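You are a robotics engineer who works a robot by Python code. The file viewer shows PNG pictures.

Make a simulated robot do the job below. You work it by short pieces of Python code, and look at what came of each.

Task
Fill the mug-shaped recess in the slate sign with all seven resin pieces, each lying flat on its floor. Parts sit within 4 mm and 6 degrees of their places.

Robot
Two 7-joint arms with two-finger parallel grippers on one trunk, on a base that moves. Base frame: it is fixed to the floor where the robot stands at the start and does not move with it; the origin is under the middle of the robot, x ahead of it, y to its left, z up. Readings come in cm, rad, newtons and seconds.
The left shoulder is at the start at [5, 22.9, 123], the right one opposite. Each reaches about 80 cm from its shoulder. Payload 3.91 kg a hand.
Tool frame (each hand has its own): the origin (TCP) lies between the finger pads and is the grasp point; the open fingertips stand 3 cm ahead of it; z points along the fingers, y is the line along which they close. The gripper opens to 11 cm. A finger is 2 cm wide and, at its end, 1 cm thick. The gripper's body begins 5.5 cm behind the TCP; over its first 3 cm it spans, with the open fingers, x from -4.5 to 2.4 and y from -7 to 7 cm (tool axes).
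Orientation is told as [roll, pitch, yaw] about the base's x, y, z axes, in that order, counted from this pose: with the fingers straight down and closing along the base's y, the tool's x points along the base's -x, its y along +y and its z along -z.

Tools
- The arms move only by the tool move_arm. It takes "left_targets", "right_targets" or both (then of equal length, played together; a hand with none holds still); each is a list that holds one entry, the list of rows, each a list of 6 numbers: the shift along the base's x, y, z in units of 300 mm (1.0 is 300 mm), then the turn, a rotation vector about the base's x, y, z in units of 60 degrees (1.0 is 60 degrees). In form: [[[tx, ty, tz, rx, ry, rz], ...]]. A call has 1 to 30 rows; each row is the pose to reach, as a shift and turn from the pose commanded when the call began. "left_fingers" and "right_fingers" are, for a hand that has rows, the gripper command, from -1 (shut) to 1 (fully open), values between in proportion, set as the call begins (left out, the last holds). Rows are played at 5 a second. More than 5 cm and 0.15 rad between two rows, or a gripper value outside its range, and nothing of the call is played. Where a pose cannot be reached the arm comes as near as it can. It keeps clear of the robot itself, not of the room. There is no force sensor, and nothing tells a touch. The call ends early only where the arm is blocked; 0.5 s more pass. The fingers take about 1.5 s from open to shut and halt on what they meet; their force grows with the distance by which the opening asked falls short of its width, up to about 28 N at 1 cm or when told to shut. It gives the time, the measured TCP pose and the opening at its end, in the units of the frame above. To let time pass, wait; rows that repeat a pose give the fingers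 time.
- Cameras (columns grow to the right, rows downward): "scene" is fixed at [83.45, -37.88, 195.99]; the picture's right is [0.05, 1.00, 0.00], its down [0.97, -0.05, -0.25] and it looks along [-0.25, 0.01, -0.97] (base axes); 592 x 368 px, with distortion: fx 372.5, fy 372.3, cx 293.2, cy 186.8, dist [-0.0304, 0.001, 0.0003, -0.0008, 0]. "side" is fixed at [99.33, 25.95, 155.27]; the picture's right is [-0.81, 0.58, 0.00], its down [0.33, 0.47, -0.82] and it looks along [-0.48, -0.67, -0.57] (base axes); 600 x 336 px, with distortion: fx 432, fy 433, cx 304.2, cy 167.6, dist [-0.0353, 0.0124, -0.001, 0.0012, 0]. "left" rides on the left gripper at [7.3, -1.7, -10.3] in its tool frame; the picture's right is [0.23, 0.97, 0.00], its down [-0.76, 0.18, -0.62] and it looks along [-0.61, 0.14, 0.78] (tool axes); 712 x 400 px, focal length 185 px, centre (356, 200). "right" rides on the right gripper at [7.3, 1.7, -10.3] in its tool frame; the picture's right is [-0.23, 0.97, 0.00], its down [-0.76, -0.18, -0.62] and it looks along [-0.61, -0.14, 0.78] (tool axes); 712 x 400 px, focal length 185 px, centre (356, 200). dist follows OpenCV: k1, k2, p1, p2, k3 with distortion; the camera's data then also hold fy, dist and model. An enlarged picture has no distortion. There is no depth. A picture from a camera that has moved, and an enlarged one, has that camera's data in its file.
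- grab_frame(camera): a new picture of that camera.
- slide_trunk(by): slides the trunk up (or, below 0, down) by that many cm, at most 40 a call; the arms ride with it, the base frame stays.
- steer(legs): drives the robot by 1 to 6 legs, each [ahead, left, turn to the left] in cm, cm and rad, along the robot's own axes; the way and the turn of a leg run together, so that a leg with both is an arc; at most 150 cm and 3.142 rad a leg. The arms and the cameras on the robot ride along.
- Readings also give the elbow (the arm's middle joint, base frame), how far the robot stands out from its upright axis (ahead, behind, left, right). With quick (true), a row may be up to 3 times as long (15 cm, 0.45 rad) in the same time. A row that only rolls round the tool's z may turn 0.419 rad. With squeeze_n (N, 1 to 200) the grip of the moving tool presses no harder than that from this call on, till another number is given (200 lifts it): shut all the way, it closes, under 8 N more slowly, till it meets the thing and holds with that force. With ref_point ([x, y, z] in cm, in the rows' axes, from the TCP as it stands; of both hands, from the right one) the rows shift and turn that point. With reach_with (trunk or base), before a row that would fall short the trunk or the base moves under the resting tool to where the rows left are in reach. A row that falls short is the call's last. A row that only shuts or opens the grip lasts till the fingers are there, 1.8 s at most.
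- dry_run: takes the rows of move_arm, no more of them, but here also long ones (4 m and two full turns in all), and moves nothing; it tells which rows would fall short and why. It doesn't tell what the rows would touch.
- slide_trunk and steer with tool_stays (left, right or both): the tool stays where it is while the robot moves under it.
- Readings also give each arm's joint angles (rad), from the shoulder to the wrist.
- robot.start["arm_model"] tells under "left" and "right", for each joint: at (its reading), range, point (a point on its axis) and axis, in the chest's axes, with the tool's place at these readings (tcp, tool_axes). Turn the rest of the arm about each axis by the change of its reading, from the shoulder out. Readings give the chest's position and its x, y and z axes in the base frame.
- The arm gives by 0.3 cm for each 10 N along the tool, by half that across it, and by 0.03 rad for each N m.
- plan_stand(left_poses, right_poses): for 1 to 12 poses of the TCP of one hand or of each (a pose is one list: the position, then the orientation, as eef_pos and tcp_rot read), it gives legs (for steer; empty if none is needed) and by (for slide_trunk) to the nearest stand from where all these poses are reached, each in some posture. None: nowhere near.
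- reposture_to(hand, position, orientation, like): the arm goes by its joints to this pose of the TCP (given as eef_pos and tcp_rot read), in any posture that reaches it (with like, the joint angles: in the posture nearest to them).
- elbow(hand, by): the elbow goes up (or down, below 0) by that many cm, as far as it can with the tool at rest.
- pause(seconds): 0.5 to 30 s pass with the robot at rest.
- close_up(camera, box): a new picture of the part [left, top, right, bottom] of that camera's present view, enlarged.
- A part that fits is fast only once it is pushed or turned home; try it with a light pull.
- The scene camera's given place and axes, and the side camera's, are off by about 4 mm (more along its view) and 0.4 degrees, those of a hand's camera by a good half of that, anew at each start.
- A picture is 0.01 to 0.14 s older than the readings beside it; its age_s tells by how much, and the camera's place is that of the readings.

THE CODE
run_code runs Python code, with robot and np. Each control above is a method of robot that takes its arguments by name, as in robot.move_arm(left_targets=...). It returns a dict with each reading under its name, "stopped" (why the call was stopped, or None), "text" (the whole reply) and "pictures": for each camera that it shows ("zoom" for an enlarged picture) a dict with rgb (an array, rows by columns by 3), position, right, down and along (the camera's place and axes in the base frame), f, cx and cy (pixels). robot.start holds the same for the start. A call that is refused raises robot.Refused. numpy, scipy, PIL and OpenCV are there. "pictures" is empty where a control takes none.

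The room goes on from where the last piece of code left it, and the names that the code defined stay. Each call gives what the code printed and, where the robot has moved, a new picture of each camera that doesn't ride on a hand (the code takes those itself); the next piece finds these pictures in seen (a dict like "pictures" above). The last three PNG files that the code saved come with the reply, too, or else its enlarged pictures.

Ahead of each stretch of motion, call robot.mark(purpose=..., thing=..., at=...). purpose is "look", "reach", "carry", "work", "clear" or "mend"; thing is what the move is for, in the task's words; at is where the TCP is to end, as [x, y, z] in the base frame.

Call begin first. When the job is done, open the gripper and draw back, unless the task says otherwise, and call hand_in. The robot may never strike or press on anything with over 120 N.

Request:
begin()

```text
The code runs in /workdir/runs/start0.
time_s: 0.0
left_eef_pos: [35.22, -2.77, 113.6]
left_tcp_rot: [-0.001, 0.0, 0.0]
left_grip_width: 10.97
left_joint angles: [1.843, 0.204, -1.534, 1.813, -1.29, 1.593, -1.524]
left_elbow: [34.69, 27.14, 131.12]
right_eef_pos: [28.46, -38.67, 114.9]
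right_tcp_rot: [0.0, -0.001, 0.001]
right_grip_width: 11.01
right_joint angles: [0.77, 1.742, -0.422, 2.232, -1.251, 1.768, -2.545]
right_elbow: [3.17, -53.68, 127.82]
trunk travel left (down, up): [-45.0, 5.3]
robot x, y, heading: [-0.09, -0.06, -0.002]
stands out: [41.1, 29.5, 32.0, 60.3]
chest position: [0.03, -0.08, 122.93]
chest axes: [[1.0, 0.0, 0.0], [0.0, 1.0, 0.0], [0.0, 0.0, 1.0]]
at 0 s; pictures: scene, side
```

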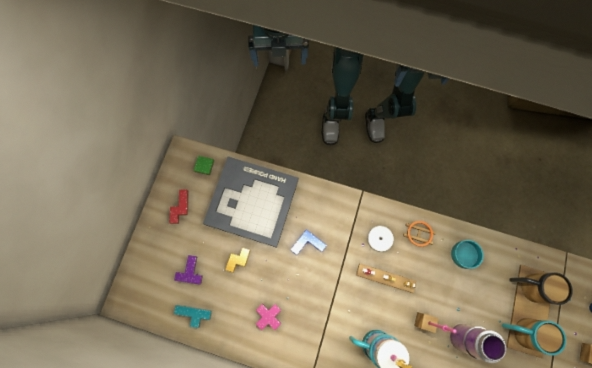

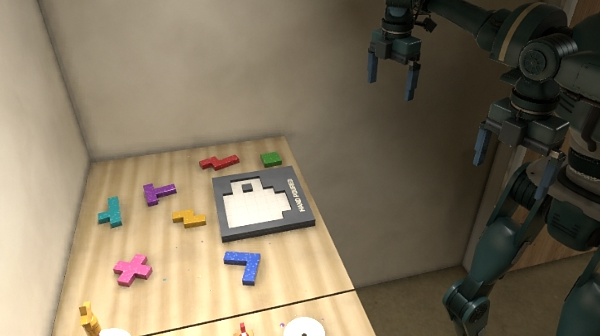

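```python
from PIL import Image
import cv2, json
print({k:(v if k not in('pictures','arm_model') else None) for k,v in robot.start.items()})
print(robot.start['arm_model'])
for k,v in robot.start['pictures'].items():
    print(k,{a:(b if a!='rgb' else b.shape) for a,b in v.items()})
z=robot.close_up(camera='scene',box=[150,140,350,340])
print({a:(b if a!='rgb' else b.shape) for a,b in z['pictures']['zoom'].items()})
Z1=z['pictures']['zoom']
Image.fromarray(Z1['rgb']).save('z1.png')
z=robot.close_up(camera='side',box=[80,130,330,300])
Z2=z['pictures']['zoom']
Image.fromarray(Z2['rgb']).save('z2.png')
print({a:(b if a!='rgb' else b.shape) for a,b in z['pictures']['zoom'].items()})
```

```text
{'stopped': None, 'text': 'time_s: 0.0\nleft_eef_pos: [35.22, -2.77, 113.6]\nleft_tcp_rot: [-0.001, 0.0, 0.0]\nleft_grip_width: 10.97\nleft_joint angles: [1.843, 0.204, -1.534, 1.813, -1.29, 1.593, -1.524]\nleft_elbow: [34.69, 27.14, 131.12]\nright_eef_pos: [28.46, -38.67, 114.9]\nright_tcp_rot: [0.0, -0.001, 0.001]\nright_grip_width: 11.01\nright_joint angles: [0.77, 1.742, -0.422, 2.232, -1.251, 1.768, -2.545]\nright_elbow: [3.17, -53.68, 127.82]\ntrunk travel left (down, up): [-45.0, 5.3]\nrobot x, y, heading: [-0.09, -0.06, -0.002]\nstands out: [41.1, 29.5, 32.0, 60.3]\nchest position: [0.03, -0.08, 122.93]\nchest axes: [[1.0, 0.0, 0.0], [0.0, 1.0, 0.0], [0.0, 0.0, 1.0]]', 'time_s': 0.0, 'left_eef_pos': [35.22, -2.77, 113.6], 'left_tcp_rot': [-0.001, 0.0, 0.0], 'left_grip_width': 10.97, 'left_joint angles': [1.843, 0.204, -1.534, 1.813, -1.29, 1.593, -1.524], 'left_elbow': [34.69, 27.14, 131.12], 'right_eef_pos': [28.46, -38.67, 114.9], 'right_tcp_rot': [0.0, -0.001, 0.001], 'right_grip_width': 11.01, 'right_joint angles': [0.77, 1.742, -0.422, 2.232, -1.251, 1.768, -2.545], 'right_elbow':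 [3.17, -53.68, 127.82], 'trunk travel left (down, up)': [-45.0, 5.3], 'robot x, y, heading': [-0.09, -0.06, -0.002], 'stands out': [41.1, 29.5, 32.0, 60.3], 'chest position': [0.03, -0.08, 122.93], 'chest axes': [[1.0, 0.0, 0.0], [0.0, 1.0, 0.0], [0.0, 0.0, 1.0]], 'pictures': None, 'arm_model': None}
{'left': {'at': [1.84254, 0.2042, -1.53502, 1.81357, -1.2905, 1.59383, -1.52367], 'range': [[-1.15192, 2.96706], [-0.40143, 2.56563], [-2.56563, 2.56563], [0.03491, 2.51327], [-2.86234, 2.86234], [-2.00713, 2.00713], [-3.00197, 3.00197]], 'point': [[5.0, 16.46, 0.0], [5.0, 22.9, 0.0], [13.77, 24.79, 2.44], [34.61, 27.23, 8.33], [36.09, 17.56, 9.1], [35.13, -2.81, 9.57], [35.13, -2.81, 4.07]], 'axis': [[0.0, -1.0, 0.0], [-0.2684, 0.0, 0.9633], [-0.9433, -0.2028, -0.2628], [0.2752, -0.035, -0.9607], [0.0466, 0.9986, -0.0231], [0.9989, -0.0467, -0.0001], [0.0001, 0.0, 1.0]], 'slides': [False, False, False, False, False, False, False], 'tcp': [35.13, -2.81, -9.43], 'tool_axes': [[-1.0, -0.0004, 0.0001], [-0.0004, 1.0, 0.0], [-0.0001, 0.0, -1.0]]}, 'right': {'at': [0.76934, 1.74114, -0.42272, 2.23315, -1.25158, 1.76837, -2.54452], 'range': [[-1.15192, 2.96706], [-0.40143, 2.56563], [-2.56563, 2.56563], [0.03491, 2.51327], [-2.86234, 2.86234], [-2.00713, 2.00713], [-3.00197, 3.00197]], 'point': [[5.0, -16.46, 0.0], [5.0, -22.9, 0.0], [3.9, -32.07, 1.13], [3.22, -53.59, 4.46], [11.97, -49.94, 6.96], [28.51, -38.69, 10.97], [28.51, -38.69, 5.47]], 'axis': [[0.0, -1.0, 0.0], [-0.7183, 0.0, -0.6957], [-0.118, -0.9855, 0.1218], [-0.3305, 0.1546, 0.931], [0.811, 0.5512, 0.1964], [-0.5622, 0.827, 0.0002], [-0.0001, 0.0002, -1.0]], 'slides': [False, False, False, False, False, False, False], 'tcp': [28.51, -38.69, -8.03], 'tool_axes': [[-1.0, 0.0, 0.0001], [0.0, 1.0, 0.0002], [-0.0001, 0.0002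, -1.0]]}}
scene {'position': array([ 83.45, -37.88, 195.99]), 'right': array([0.0485, 0.9988, 0.    ]), 'down': array([ 0.9672, -0.047 , -0.2498]), 'along': array([-0.2495,  0.0121, -0.9683]), 'f': 372.5, 'cx': 293.2, 'cy': 186.8, 'fy': 372.3, 'dist': array([-0.0304,  0.001 ,  0.0003, -0.0008,  0.    ]), 'model': 'radial', 'age_s': 0.051, 'rgb': (368, 592, 3)}
right {'position': array([ 21.21, -36.93, 125.17]), 'right': array([ 2.280e-01,  9.736e-01, -9.000e-04]), 'down': array([ 0.7615, -0.1777,  0.6234]), 'along': array([ 0.6068, -0.1428, -0.782 ]), 'f': 184.6, 'cx': 356.0, 'cy': 200.0, 'age_s': 0.026, 'rgb': (400, 712, 3)}
left {'position': array([ 27.85,  -4.51, 123.79]), 'right': array([-2.275e-01,  9.737e-01, -7.000e-04]), 'down': array([0.7616, 0.1784, 0.623 ]), 'along': array([ 0.6067,  0.1413, -0.7822]), 'f': 184.6, 'cx': 356.0, 'cy': 200.0, 'age_s': 0.034, 'rgb': (400, 712, 3)}
side {'position': array([ 99.33,  25.95, 155.27]), 'right': array([-0.8129,  0.5824,  0.    ]), 'down': array([ 0.3347,  0.4671, -0.8184]), 'along': array([-0.4767, -0.6653, -0.5746]), 'f': 432.0, 'cx': 304.2, 'cy': 167.6, 'fy': 433.0, 'dist': array([-0.0353,  0.0124, -0.001 ,  0.0012,  0.    ]), 'model': 'radial', 'age_s': 0.063, 'rgb': (336, 600, 3)}
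{'position': array([ 83.45, -37.88, 195.99]), 'right': array([0.0485, 0.9988, 0.    ]), 'down': array([ 0.9672, -0.047 , -0.2498]), 'along': array([-0.2495,  0.0121, -0.9683]), 'f': 689.2, 'cx': 376.6, 'cy': 87.0, 'age_s': 0.051, 'rgb': (373, 592, 3)}
{'position': array([ 99.33,  25.95, 155.27]), 'right': array([-0.8129,  0.5824,  0.    ]), 'down': array([ 0.3347,  0.4671, -0.8184]), 'along': array([-0.4767, -0.6653, -0.5746]), 'f': 834.7, 'cx': 494.6, 'cy': 72.8, 'age_s': 0.063, 'rgb': (332, 600, 3)}
at 0 s; pictures: z1.png, z2.png
```

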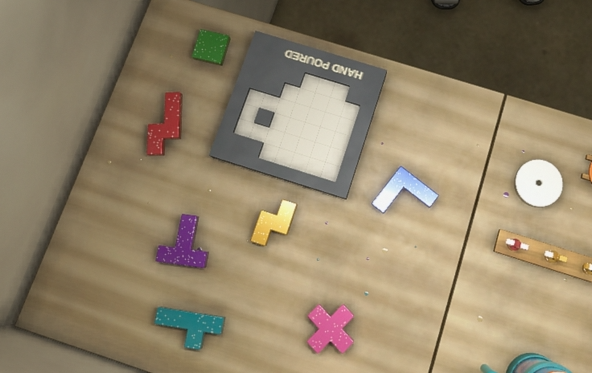

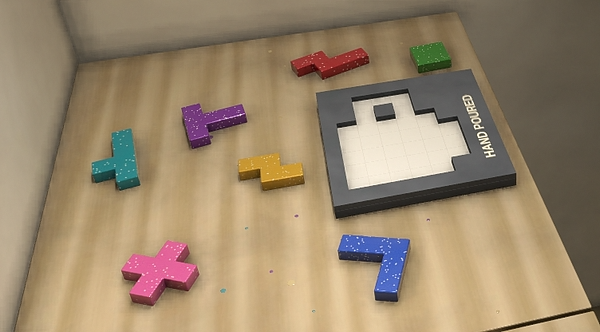

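```python
def cu(cam,box,name=None,scale=None):
    z=robot.close_up(camera=cam,box=box)['pictures']['zoom']
    if name:
        im=Image.fromarray(z['rgb'])
        if scale: im=im.resize((int(im.width*scale),int(im.height*scale)),Image.BICUBIC)
        im.save(name)
    return z
SS=cu('scene',[197,152,310,252],'a.png',2)
DS=cu('side',[205,160,322,245],'b.png',2)
for z in (SS,DS): print({a:(b if a!='rgb' else b.shape) for a,b in z.items()})
Image.fromarray(robot.start['pictures']['right']['rgb']).save('c.png')
```

```text
{'position': array([ 83.45, -37.88, 195.99]), 'right': array([0.0485, 0.9988, 0.    ]), 'down': array([ 0.9672, -0.047 , -0.2498]), 'along': array([-0.2495,  0.0121, -0.9683]), 'f': 1386.6, 'cx': 444.1, 'cy': 129.8, 'age_s': 0.051, 'rgb': (373, 592, 3)}
{'position': array([ 99.33,  25.95, 155.27]), 'right': array([-0.8129,  0.5824,  0.    ]), 'down': array([ 0.3347,  0.4671, -0.8184]), 'along': array([-0.4767, -0.6653, -0.5746]), 'f': 1684.0, 'cx': 459.4, 'cy': 29.4, 'age_s': 0.063, 'rgb': (332, 600, 3)}
at 0 s; pictures: a.png, b.png, c.png
```

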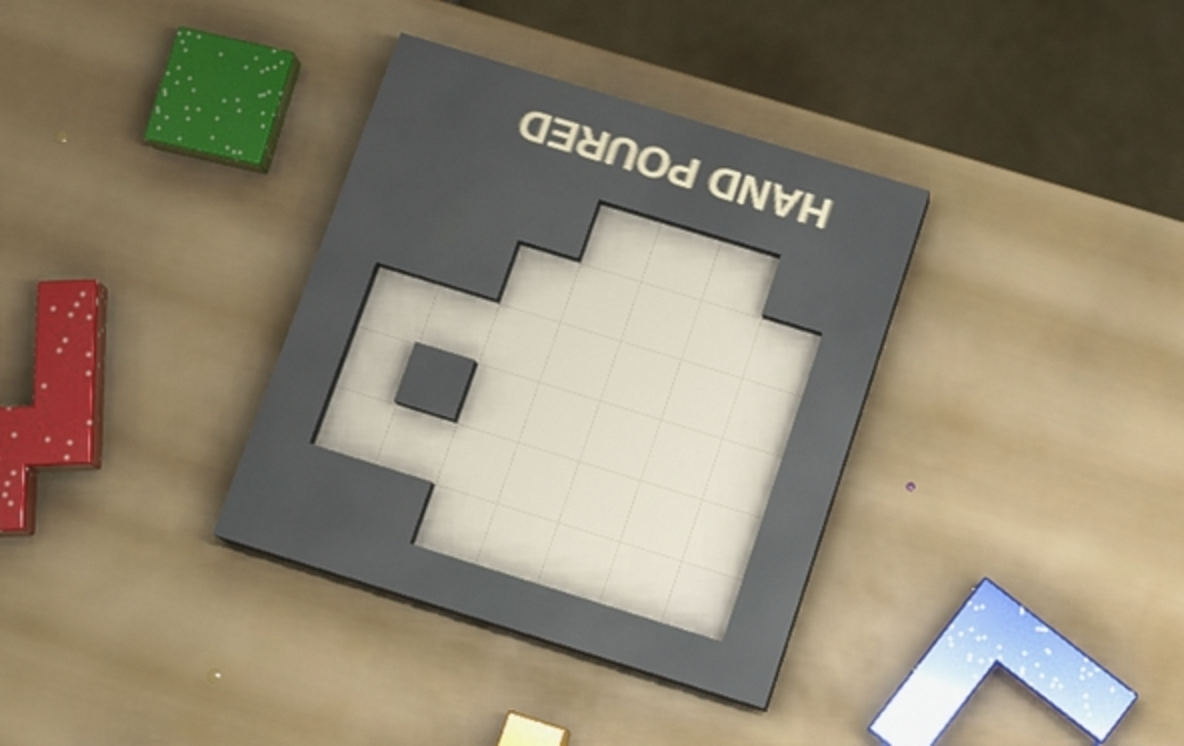

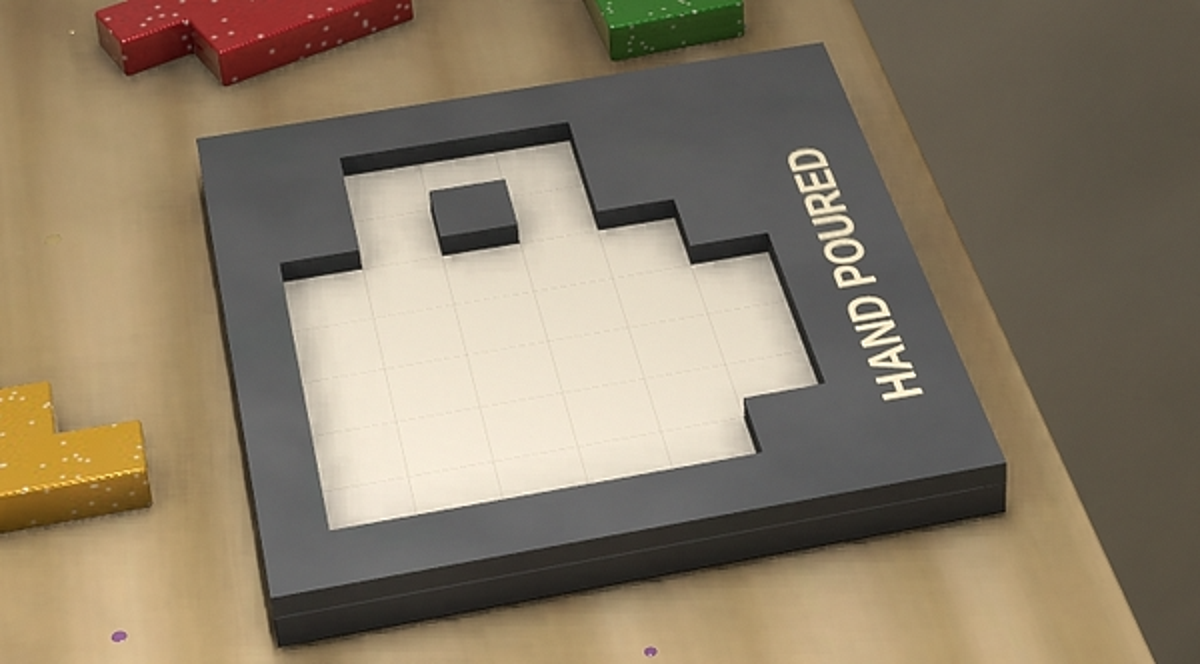

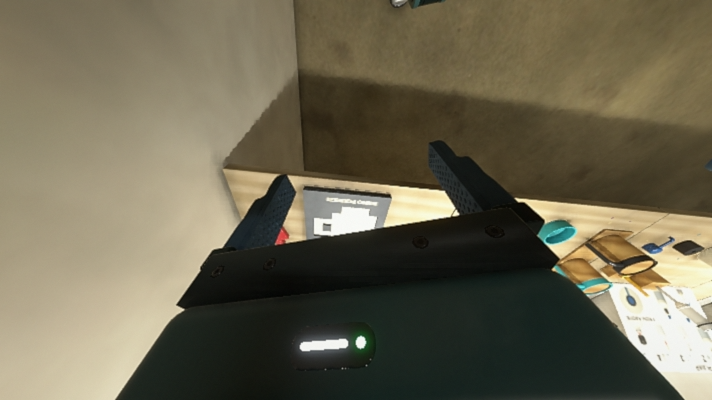

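```python
def ray(c,u,v):
    d=c['along']+c['right']*(u-c['cx'])/c['f']+c['down']*(v-c['cy'])/c.get('fy',c['f'])
    return np.array(c['position'],float),d/np.linalg.norm(d)
def onz(c,u,v,z):
    o,d=ray(c,u,v); return o+d*(z-o[2])/d[2]
def proj(c,P):
    P=np.atleast_2d(P)-c['position']
    z=P@c['along']
    return np.stack([c['cx']+c['f']*(P@c['right'])/z,c['cy']+c.get('fy',c['f'])*(P@c['down'])/z],1)
def tri(rs):
    A=np.zeros((3,3));b=np.zeros(3)
    for o,d in rs:
        M=np.eye(3)-np.outer(d,d);A+=M;b+=M@o
    p=np.linalg.solve(A,b)
    return p,[np.linalg.norm(np.cross(p-o,d)) for o,d in rs]
np.set_printoptions(precision=2,suppress=True,linewidth=160)
pairs=[((402,33),(823,43)),((929,191),(1005,463)),((767,709),(270,597)),((216,536),(197,139)),
((600,201),(769,233)),((781,255),(824,382)),((764,316),(744,398)),((822,333),(761,452)),((723,640),(329,529)),((413,543),(280,263)),((432,483),(359,250)),((311,443),(341,157)),((377,263),(569,123)),((498,298),(597,212)),((518,241),(675,200)),((579,259),(690,246))]
TP=[]
for a,b in pairs:
    p,e=tri([ray(SS,a[0]/2-.25,a[1]/2-.25),ray(DS,b[0]/2-.25,b[1]/2-.25)]);TP.append(p);print(p,np.round(e,2))
TP=np.array(TP)
# heights
def height(c,top,bot,z):
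    P=onz(c,top[0]/2,top[1]/2,z)
    o,d=ray(c,bot[0]/2,bot[1]/2)
    t=((P-o)[:2]@d[:2])/(d[:2]@d[:2]); return z-(o+t*d)[2]
zt=TP[:,2].mean()
print(zt,height(DS,(1005,463),(1005,511),zt),height(DS,(270,597),(278,645),zt),height(DS,(441,237),(443,255),zt),height(DS,(569,123),(571,140),zt),height(DS,(280,263),(283,281),zt))
```

```text
[ 44.6  -56.27  86.7 ] [0.04 0.04]
[ 52.51 -34.76  86.56] [0.1 0.1]
[ 73.32 -42.18  86.89] [0.16 0.16]
[ 65.39 -63.69  86.93] [0.06 0.06]
[ 52.26 -48.2   86.71] [0.03 0.03]
[ 54.96 -40.92  86.71] [0.1 0.1]
[ 57.46 -41.69  86.75] [0.07 0.07]
[ 58.3  -39.4   86.65] [0.12 0.12]
[ 70.57 -43.82  86.81] [0.18 0.18]
[ 66.1  -55.92  86.91] [0.13 0.13]
[ 63.68 -55.16  86.81] [0.09 0.09]
[ 61.83 -59.96  86.88] [0.08 0.08]
[ 54.46 -57.33  86.73] [0.05 0.05]
[ 56.22 -52.45  86.73] [0.11 0.11]
[ 53.78 -51.59  86.66] [0.04 0.04]
[ 54.71 -49.13  86.72] [0.08 0.08]
86.75866976986865 1.9567689682247362 1.931688503278238 0.7555288727338763 0.7306190540202664 0.7544930866643114
at 0 s; pictures: none, as the robot has not moved
```

```python
PA=cu('scene',[160,150,260,230],'a.png',2)
PB=cu('scene',[160,240,260,335],'b.png',2)
PC=cu('scene',[220,225,335,335],'c.png',2)
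```

```text
at 0 s; pictures: a.png, b.png, c.png
```

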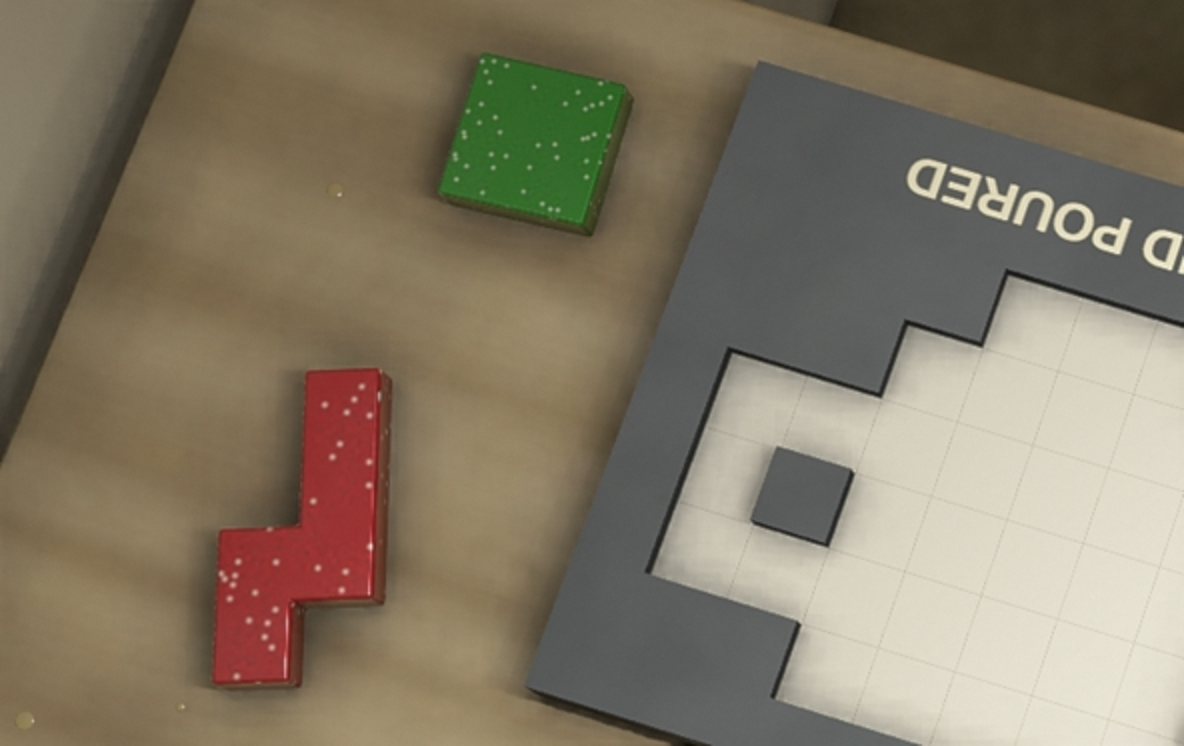

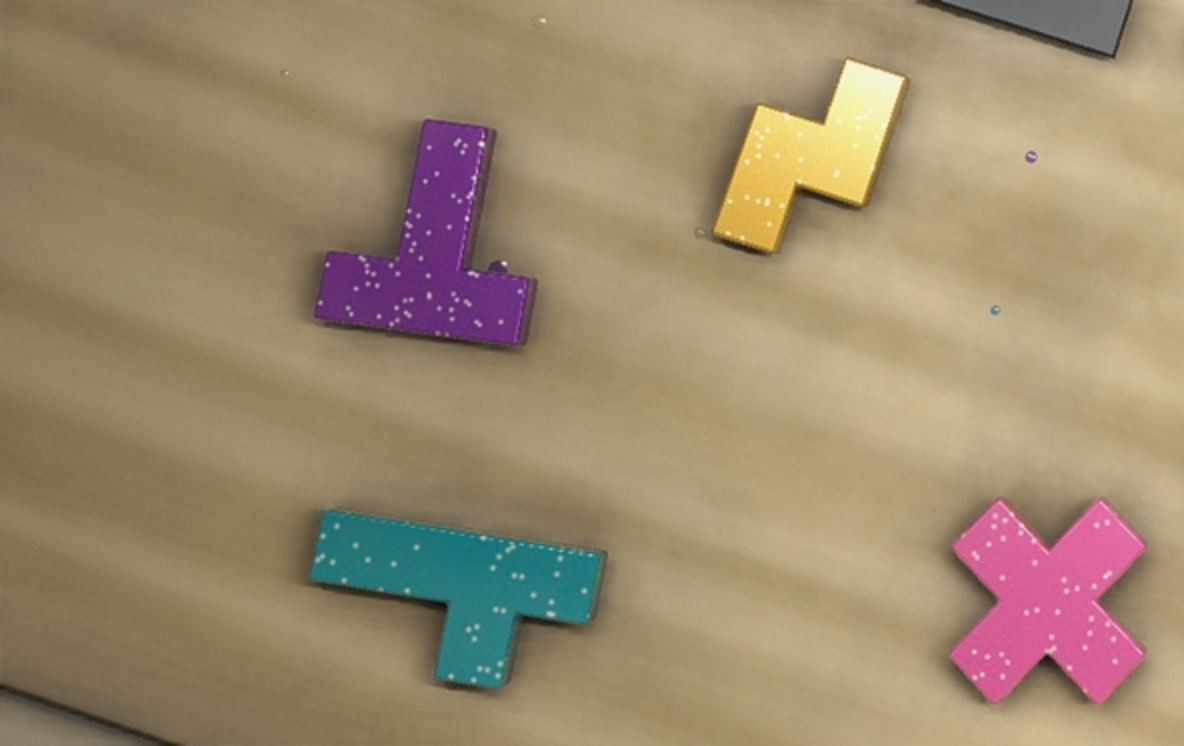

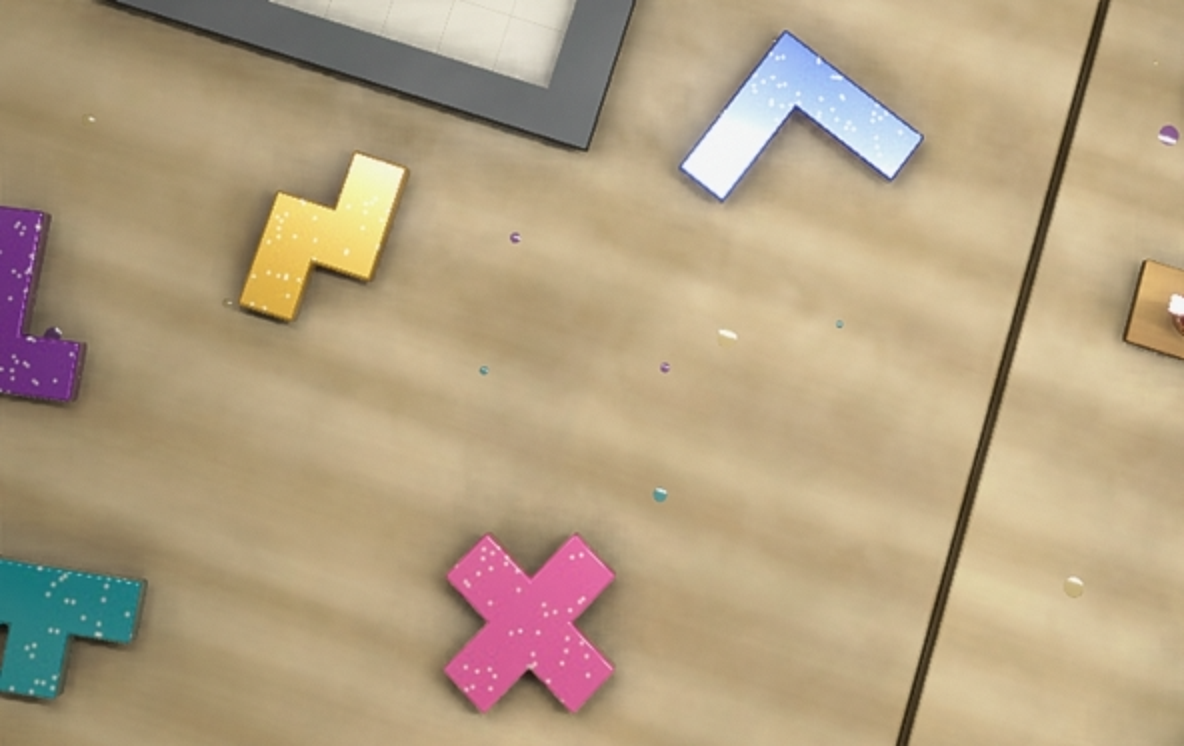

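```python
QA=cu('side',[190,140,295,180],'a.png',2)
QB=cu('side',[90,170,215,235],'b.png',2)
QC=cu('side',[105,240,270,295],'c.png',2)
```

```text
at 0 s; pictures: a.png, b.png, c.png
```

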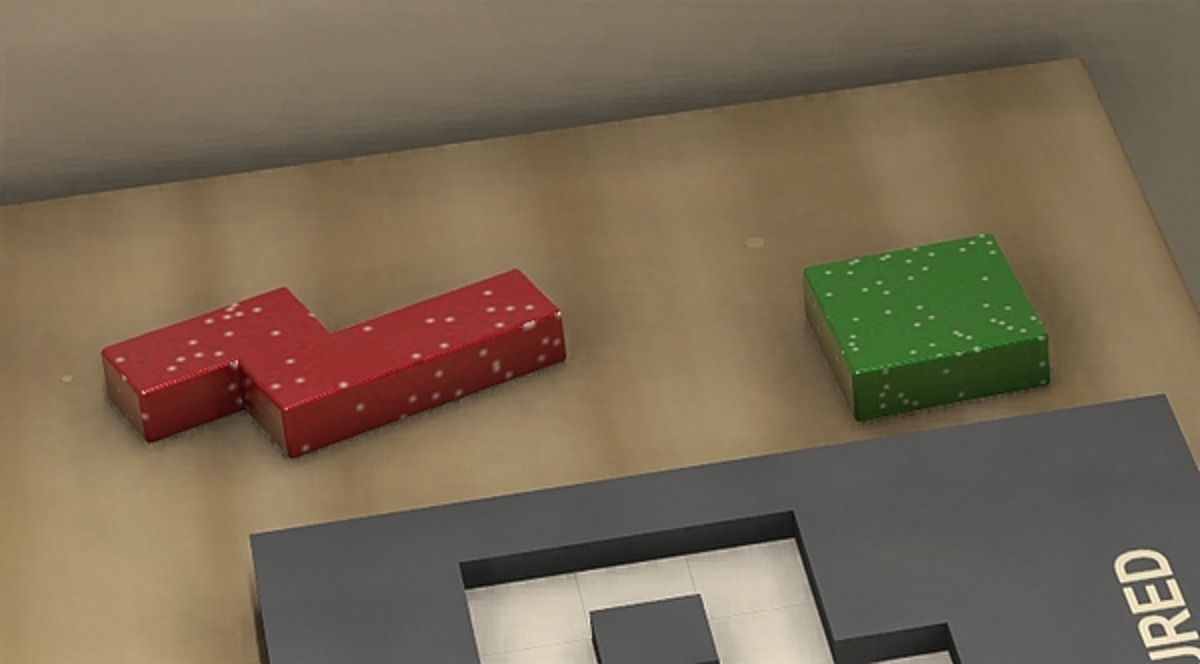

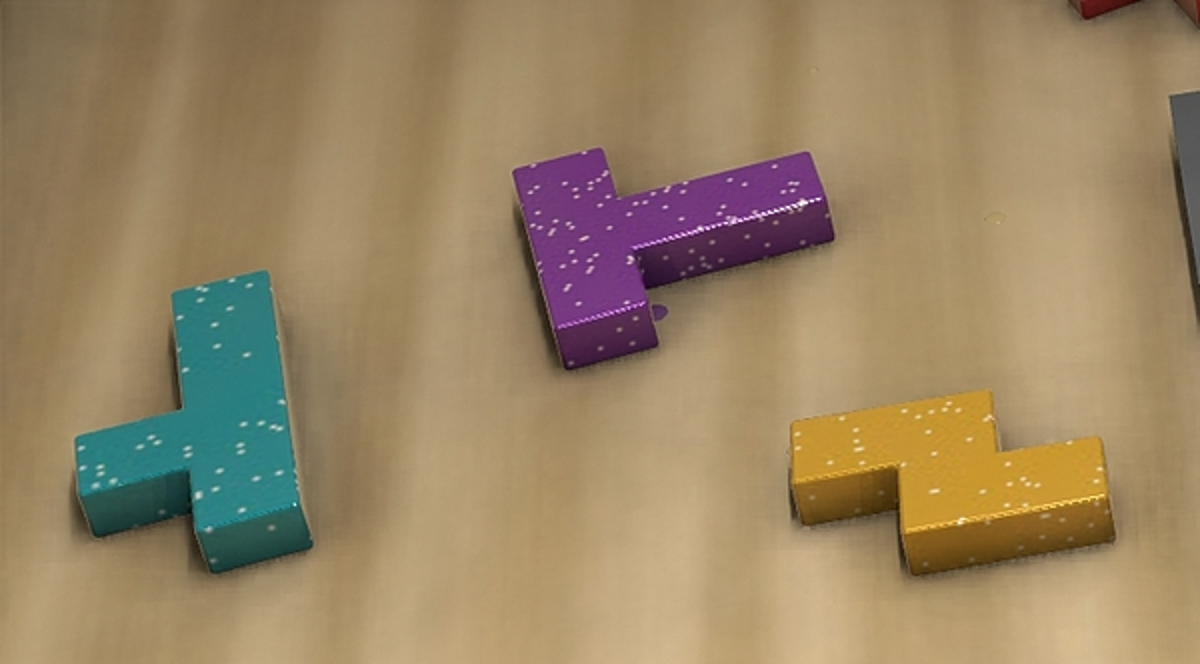

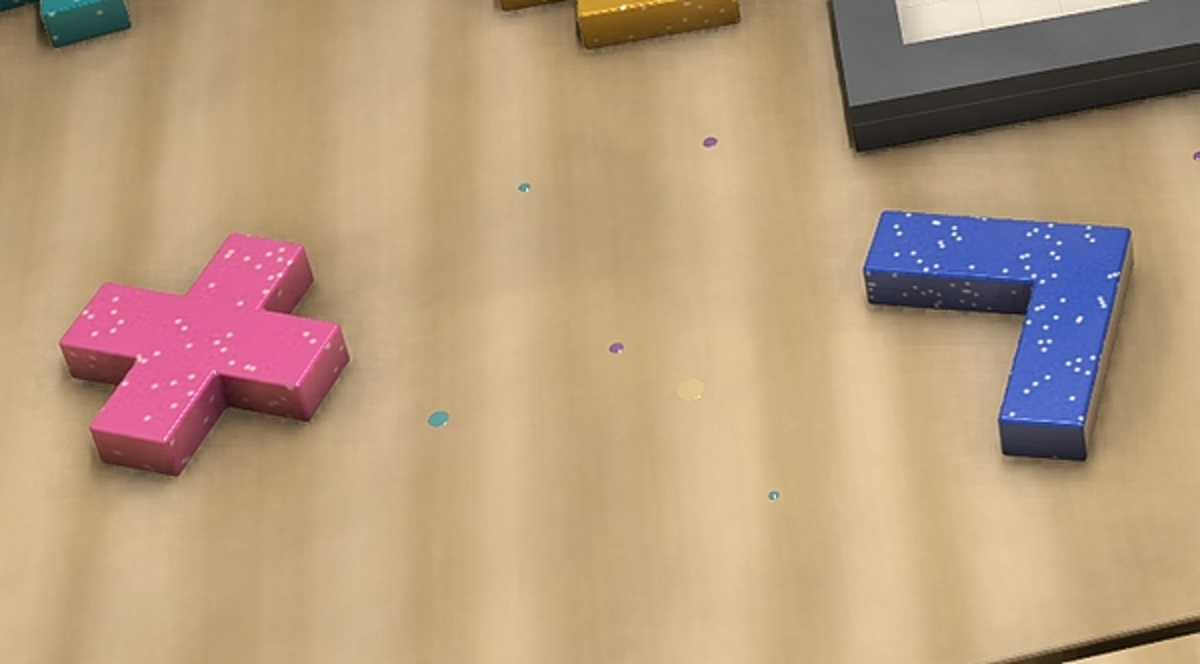

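```python
from scipy.optimize import least_squares
shapes={'green':[(0,0),(0,1),(1,0),(1,1)],'red':[(0,1),(1,1),(2,1),(2,0),(3,0)],'purple':[(0,1),(1,1),(2,0),(2,1),(2,2)],
'teal':[(0,0),(0,1),(0,2),(0,3),(1,2)],'yellow':[(0,1),(1,1),(1,0),(2,0)],'pink':[(0,1),(1,0),(1,1),(1,2),(2,1)],'blue':[(0,0),(1,0),(2,0),(0,1),(0,2)]}
board=[(0,c) for c in (3,4,5)]+[(1,c) for c in range(2,7)]+[(2,c) for c in range(7)]+[(3,c) for c in (0,2,3,4,5,6)]+[(4,c) for c in range(7)]+[(5,c) for c in range(2,7)]
def rotc(cells,k):
    out=[]
    for r,c in cells:
        for _ in range(k%4): r,c=-c-1,r
        out.append((r,c))
    return out
def solve(flip=False):
    sols=[]
    opts={}
    for n,s in shapes.items():
        o=[];seen_=set()
        for f in ([0,1] if flip else [0]):
          for k in range(4):
            cs=rotc([(r,-c) if f else (r,c) for r,c in s],k);m=min(cs);key=tuple(sorted((r-m[0],c-m[1]) for r,c in cs))
            if key in seen_: continue
            seen_.add(key);o.append((k,f,m,key))
        opts[n]=o
    def rec(free,left,acc):
        if not left: sols.append(dict(acc));return
        p=min(free)
        for n in left:
            for k,f,m,key in opts[n]:
                cs={(r+p[0],c+p[1]) for r,c in key}
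                if cs<=free: rec(free-cs,[x for x in left if x!=n],acc+[(n,(k,f,(p[0]-m[0],p[1]-m[1]),cs))])
    rec(set(board),list(shapes),[])
    return sols
def show(s):
    g=[['.']*7 for _ in range(6)]
    L={'green':'G','red':'R','purple':'U','teal':'T','yellow':'Y','pink':'P','blue':'B'}
    for n,(k,f,o,cs) in s.items():
        for r,c in cs:g[r][c]=L[n]
    print('\n'.join(' '.join(r) for r in g));print({n:v[:3] for n,v in s.items()})
sols=solve()
print(len(sols),len(solve(True)))
for s in sols: show(s)
pp=[(PA,QA,(305,370),(517,268)),(PA,QA,(380,369),(563,312)),(PA,QA,(372,598),(287,408)),(PA,QA,(213,683),(102,349)),(PA,QA,(482,53),(992,233)),(PA,QA,(626,84),(1048,335)),(PA,QA,(585,223),(854,371)),
(PB,QB,(423,120),(810,152)),(PB,QB,(314,317),(513,169)),(PB,QB,(310,579),(171,291)),(PB,QB,(600,550),(297,503)),(PB,QB,(906,76),(1108,495)),(PB,QB,(713,233),(790,422)),(PC,QC,(785,31),(1131,228)),(PC,QC,(923,135),(1086,421)),(PC,QC,(680,167),(882,210)),(PC,QC,(482,712),(104,281)),(PC,QC,(614,576),(296,388))]
for c1,c2,a,b in pp:
    p,e=tri([ray(c1,a[0]/2-.25,a[1]/2-.25),ray(c2,b[0]/2-.25,b[1]/2-.25)]);print(p,np.round(e,2))
print(height(QA,(854,371),(857,421),86.4),height(QA,(287,408),(290,458),86.4),height(QB,(905,530),(911,576),86.4),height(QC,(1086,421),(1086,461),86.4))
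```

```text
1 1
. . . G G R .
. . P G G R T
B P P P R R T
B . P U R T T
B B B U Y Y T
. . U U U Y Y
{'green': (0, 0, (0, 3)), 'red': (0, 0, (0, 4)), 'pink': (0, 0, (1, 1)), 'teal': (3, 0, (1, 7)), 'blue': (1, 0, (5, 0)), 'purple': (0, 0, (3, 2)), 'yellow': (1, 0, (6, 4))}
[ 54.39 -71.29  86.12] [0.06 0.06]
[ 54.44 -68.83  86.11] [0.03 0.03]
[ 62.05 -68.88  86.22] [0.02 0.02]
[ 64.61 -73.91  86.22] [0.06 0.06]
[ 43.64 -65.67  86.07] [0.02 0.02]
[ 45.01 -60.85  86.1 ] [0.06 0.06]
[ 49.86 -62.16  86.22] [0.08 0.08]
[ 74.33 -68.17  86.13] [0.08 0.08]
[ 81.36 -71.98  86.31] [0.13 0.13]
[ 90.55 -71.8   86.43] [0.16 0.16]
[ 90.18 -61.44  86.32] [0.27 0.27]
[ 73.64 -50.08  86.2 ] [0.14 0.14]
[ 79.08 -57.33  86.25] [0.16 0.16]
[ 68.46 -33.36  85.98] [0.11 0.11]
[ 73.32 -27.63  86.07] [0.14 0.14]
[ 74.24 -38.26  86.14] [0.19 0.19]
[ 95.13 -47.12  88.17] [0.47 0.47]
[ 91.02 -41.8   86.1 ] [0.25 0.25]
1.5088866165059187 1.4831798020244804 1.5171127905480972 1.683565836894914
at 0 s; pictures: none, as the robot has not moved
```

```python
from scipy.ndimage import map_coordinates, gaussian_filter, gaussian_filter1d
def R2(t): return np.array([[np.cos(t),-np.sin(t)],[np.sin(t),np.cos(t)]])
def edges_of(cells):
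    S=set(cells);E=[]
    for r,c in cells:
        for n in ((1,0),(-1,0),(0,1),(0,-1)):
            if (r+n[0],c+n[1]) not in S: E.append((np.array([r+.5+n[0]*.5,c+.5+n[1]*.5]),np.array(n,float)))
    return E
def samp(img,P):
    return np.stack([map_coordinates(img[...,k],[P[...,1],P[...,0]],order=1,mode='nearest') for k in range(3)],-1)
def fit2d(src,dst):
    src=np.array(src,float);dst=np.array(dst,float)
    a=src-src.mean(0);b=dst-dst.mean(0)
    t=np.arctan2((a[:,0]*b[:,1]-a[:,1]*b[:,0]).sum(),(a*b).sum())
    s=((a@R2(t).T)*b).sum()/(a*a).sum()
    return dst.mean(0)-s*R2(t)@src.mean(0),t,s
rc=[(0,3),(0,6),(1,6),(1,7),(6,7),(6,2),(5,2),(5,0),(2,0),(2,2),(1,2),(1,3)]
o,t,s=fit2d(rc,TP[4:,:2]);print(o,np.degrees(t),s)
print(((TP[:4,:2]-o)@R2(t)))
print(((TP[4:,:2]-o)@R2(t))-np.array(rc)*s)
# rectified top view
def rectify(c,o,t,z,rng,ppc=40):
    xs=np.arange(rng[0],rng[1],1/ppc);ys=np.arange(rng[2],rng[3],1/ppc)
    X,Y=np.meshgrid(xs,ys,indexing='ij')
    W=np.stack([X,Y],-1)@R2(t).T+o
    P=np.concatenate([W,np.full(X.shape+(1,),z)],-1)
    uv=proj(c,P.reshape(-1,3)).reshape(X.shape+(2,)).astype(np.float32)
    return cv2.remap(c['rgb'],uv[...,0],uv[...,1],cv2.INTER_CUBIC),xs,ys
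S6=cu('scene',[205,176,295,238])
print(S6['f'])
im,xs,ys=rectify(S6,o,t,86.0,(-1,17,-1,19),50)
Image.fromarray(im).save('a.png')
g=im.astype(float).mean(2)
from scipy.signal import find_peaks
p=g[:,(ys>8.2)&(ys<15)].mean(1);p=gaussian_filter1d(p,1.5)-gaussian_filter1d(p,8);i,_=find_peaks(-p,height=0.8);print('rows',xs[i],p[i])
p=g[(xs>5.6)&(xs<12.5)].mean(0);p=gaussian_filter1d(p,1.5)-gaussian_filter1d(p,8);i,_=find_peaks(-p,height=0.8);print('cols',ys[i],p[i])
for px in [(152,0),(503,92),(430,372),(17,326)]:
    P=onz(Z1,*px,84.7);print(P,P[:2]@R2(t))
```

```text
[ 49.6  -55.55] -20.04584272450391 2.6037685118193226
[[-4.45 -2.38]
 [-4.4  20.53]
 [17.7  20.69]
 [17.62 -2.23]]
[[-0.02  0.  ]
 [ 0.01 -0.04]
 [ 0.03  0.09]
 [ 0.03 -0.07]
 [ 0.05 -0.02]
 [ 0.    0.1 ]
 [ 0.07 -0.01]
 [-0.02  0.05]
 [-0.04 -0.  ]
 [-0.05 -0.02]
 [-0.04 -0.05]
 [-0.01 -0.03]]
2236.7
rows [-0.16  2.54  5.14  7.74 10.34 12.94 15.56] [-56.22  -5.61  -5.67  -5.68  -5.8   -5.8  -25.29]
cols [-0.12  2.48  2.58  5.1   7.78 10.38 12.98 15.56 18.18] [-43.57  -4.33  -6.1  -17.55  -6.46  -6.27  -6.2   -6.01 -13.33]
[ 37.43 -74.41  84.7 ] [ 60.66 -57.07]
[ 56.65 -15.52  84.7 ] [58.54  4.84]
[ 99.47 -30.6   84.7 ] [103.93   5.34]
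[ 89.84 -93.3   84.7 ] [116.38 -56.85]
at 0 s; pictures: a.png
```

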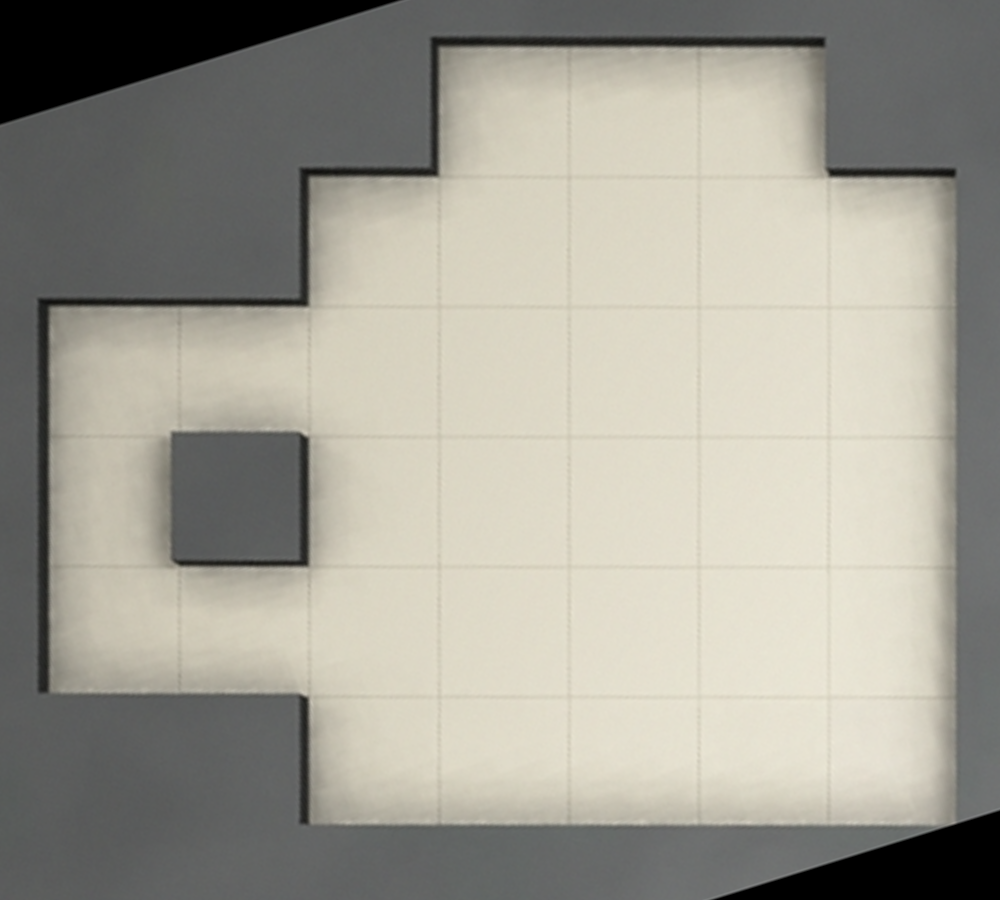

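```python
PITCH=2.6
def poly_of(cells,inset=0.0):
    # ordered outline (CCW), inset
    S=set(cells);nxt={}
    for r,c in cells:
        if (r,c-1) not in S: nxt[(r,c)]=(r+1,c)
        if (r+1,c) not in S: nxt[(r+1,c)]=(r+1,c+1)
        if (r,c+1) not in S: nxt[(r+1,c+1)]=(r,c+1)
        if (r-1,c) not in S: nxt[(r,c+1)]=(r,c)
    p=min(nxt);L=[p]
    while nxt[L[-1]]!=p: L.append(nxt[L[-1]])
    L=np.array(L,float);V=[]
    for i in range(len(L)):
        a=L[i]-L[i-1];b=L[(i+1)%len(L)]-L[i]
        if abs(a@b)<.5:
            na=np.array([a[1],-a[0]]);nb=np.array([b[1],-b[0]])
            V.append(L[i]*PITCH-inset*(na+nb))
    return np.array(V)
def to3(P,z): 
    P=np.atleast_2d(P);return np.concatenate([P,np.full((len(P),1),z)],1)
def sil_points(c,cells,pose,inset,zb,zt,step=0.2,margin=0.3):
    V=poly_of(cells,inset);Rm=R2(pose[2]);W=V@Rm.T+pose[:2]
    T=proj(c,to3(W,zt));B=proj(c,to3(W,zb))
    polys=[T.astype(np.float32)]+[np.array([T[i],T[(i+1)%len(V)],B[(i+1)%len(V)],B[i]],np.float32) for i in range(len(V))]
    V0=poly_of(cells,0);out=[]
    for i in range(len(V)):
        a,b=V[i],V[(i+1)%len(V)];L=np.linalg.norm(b-a);d=(b-a)/L;n=np.array([d[1],-d[0]])
        for s_ in np.arange(margin,L-margin+1e-6,step):
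            p=a+d*s_;w=Rm@p+pose[:2];vis=(Rm@n)@(c['position'][:2]-w)>0
            z=zb if vis else zt
            q=proj(c,to3(w+Rm@n*0.25,z))[0]
            if any(cv2.pointPolygonTest(pl,(float(q[0]),float(q[1])),False)>=0 for pl in polys): continue
            out.append((p+n*inset,n,vis,i))
    return out
def fit_piece(c,cells,pose,zb,zt,inset=0.07,fit_inset=True,rngs=(0.4,0.2,0.15),mask=None,dbg=None):
    img=c['rgb'].astype(float);img=gaussian_filter(img,(0.7,0.7,0))
    F=img/(img.sum(2,keepdims=True)+30)
    pose=np.array(pose,float)
    for rg in rngs:
        pts=sil_points(c,cells,pose,inset,zb,zt);Rm=R2(pose[2]);obs=[]
        ss=np.arange(-rg,rg+1e-6,0.01)
        for p,n,vis,i in pts:
            W=(p+np.outer(ss-inset,n))@Rm.T+pose[:2];uv=proj(c,to3(W,zb if vis else zt))
            if uv.min()<2 or uv[:,0].max()>img.shape[1]-3 or uv[:,1].max()>img.shape[0]-3: continue
            if mask is not None and mask[uv[:,1].astype(int),uv[:,0].astype(int)].any(): continue
            v=samp(F,uv);g=np.linalg.norm(gaussian_filter1d(v,2,axis=0,order=1,mode='nearest'),axis=1);k=g.argmax()
            if k in(0,len(ss)-1): continue
            obs.append((p,n,W[k],uv[k],i))
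        P=np.array([o_[0] for o_ in obs]);N=np.array([o_[1] for o_ in obs]);Wo=np.array([o_[2] for o_ in obs])
        def res(x): return (((Wo-x[:2])@R2(x[2])-P)*N).sum(1)+(x[3] if fit_inset else inset)
        r=least_squares(res,[*pose,inset],loss='soft_l1',f_scale=0.02);pose=r.x[:3]
        if fit_inset: inset=r.x[3]
    if dbg is not None: dbg.extend([o_[3] for o_ in obs])
    return pose,inset,np.median(np.abs(r.fun)),len(obs)
init={'green':(PA,[(0,0),(0,2),(2,2)],[(482,53),(626,84),(585,223)]),'red':(PA,[(0,1),(0,2),(4,0)],[(305,370),(380,369),(213,683)]),
'purple':(PB,[(0,1),(3,0),(3,3)],[(423,120),(314,317),(518,343)]),'teal':(PB,[(0,0),(1,0),(0,4)],[(324,509),(310,579),(600,550)]),
'yellow':(PB,[(0,1),(0,2),(3,0)],[(847,58),(906,76),(713,233)]),'blue':(PC,[(0,0),(0,3),(3,0)],[(785,31),(923,135),(680,167)]),
'pink':(PC,[(0,1),(1,3),(3,2),(2,0)],[(574,533),(614,670),(482,712),(446,576)])}
poseS={}
for n,(c,a,b) in init.items():
    W=[onz(c,u/2,v/2,86.2)[:2] for u,v in b]
    o_,t_,s_=fit2d(np.array(a)*PITCH,W)
    o_=np.mean(W,0)-R2(t_)@(np.mean(a,0)*PITCH)
    p,i,e,k=fit_piece(c,shapes[n],[*o_,t_],84.7,86.2)
    poseS[n]=p;cen=p[:2]+R2(p[2])@((np.mean(shapes[n],0)+.5)*PITCH)
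    print(n,cen,round(np.degrees(p[2]),2),round(i,3),round(e,3),k,'turn',round((np.degrees(t-p[2])+90*sols[0][n][0]+180)%360-180,1))
boardS=np.array([*o,t])
```

```text
green [ 46.53 -64.1 ] -16.05 0.269 0.02 84 turn -4.0
red [ 59.63 -71.12] -0.58 0.113 0.02 132 turn -19.5
purple [ 79.3  -67.96] -10.13 0.222 0.038 127 turn -9.9
teal [ 90.84 -66.69] -11.37 0.143 0.029 131 turn -98.7
yellow [ 76.27 -53.79] -20.97 0.069 0.029 110 turn 90.9
blue [ 72.17 -33.03] -40.75 0.07 0.03 140 turn 110.7
pink [ 92.45 -45.37] -47.79 0.057 0.02 128 turn 27.7
at 0 s; pictures: none, as the robot has not moved
```

```python
# grips in board cell coordinates: centre (row,col), place yaw relative to board, width in cells
grips={'teal':((2.5,6.5),-180,1),'red':((3.0,4.5),-90,2),'green':((1.0,3.5),-90,2),'yellow':((5.5,6.0),-180,2),'purple':((4.5,3.5),-90,3),'pink':((2.5,2.5),-90,3),'blue':((4.5,1.5),-90,1)}
place_k={n:(sols[0][n][0],np.array(sols[0][n][2],float)) for n in shapes}
def piece_in_board(n):
    k,off=place_k[n];return np.array([*(off*PITCH),k*np.pi/2])
def comp(a,b): return np.array([*(a[:2]+R2(a[2])@b[:2]),a[2]+b[2]])
def inv(a): return np.array([*(-R2(-a[2])@a[:2]),-a[2]])
def grip_board(n):
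    g=grips[n];return np.array([g[0][0]*PITCH,g[0][1]*PITCH,np.radians(g[1])])
def grip_piece(n): return comp(inv(piece_in_board(n)),grip_board(n))
def wrapy(a): return (a-np.radians(10))%(2*np.pi)+np.radians(10)-2*np.pi
poses=[]
for n in grips:
    a=comp(poseS[n],grip_piece(n));b=comp(boardS,grip_board(n))
    print(n,a[:2],round(np.degrees(wrapy(a[2])),1),b[:2],round(np.degrees(wrapy(b[2])),1))
    poses.append([a[0],a[1],88.5,0,0,float((a[2]+np.pi)%(2*np.pi)-np.pi)])
    if n in('teal','red','blue','yellow'): poses.append([b[0],b[1],90,0,0,float((b[2]+np.pi)%(2*np.pi)-np.pi)])
r=robot.plan_stand(right_poses=[[float(x) for x in p] for p in poses]);print(r)
r=robot.dry_run(right_targets=[[[0.5,0,-0.3,0,0,-1.0]]]);print(r)
cu('side',[380,0,600,336],'a.png',2);cu('scene',[220,0,460,180],'b.png',2);
```

```text
teal [ 90.02 -68.11] -101.4 [ 61.5 -41.9] -200.0
red [ 61.95 -72.71] -90.6 [ 60.94 -47.23] -110.0
green [ 46.17 -65.35] -106.0 [ 55.17 -47.89] -110.0
yellow [ 77.02 -55.47] -291.0 [ 68.39 -45.8 ] -200.0
purple [ 78.27 -67.78] -100.1 [ 63.71 -51.01] -110.0
pink [ 92.45 -45.37] -137.8 [ 57.94 -51.67] -110.0
blue [ 71.94 -34.89] -220.7 [ 61.93 -55.9 ] -110.0
{'stopped': None, 'text': 'legs: [[30.0, -22.5, 0.0], [0.0, 0.0, 0.262]]\nby: 0.0', 'legs': [[30.0, -22.5, 0.0], [0.0, 0.0, 0.262]], 'by': 0.0, 'pictures': {}}
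{'stopped': None, 'text': 'every row is in reach', 'every row is in reach': '', 'pictures': {}}
at 0 s; pictures: scene, side, a.png, b.png
```

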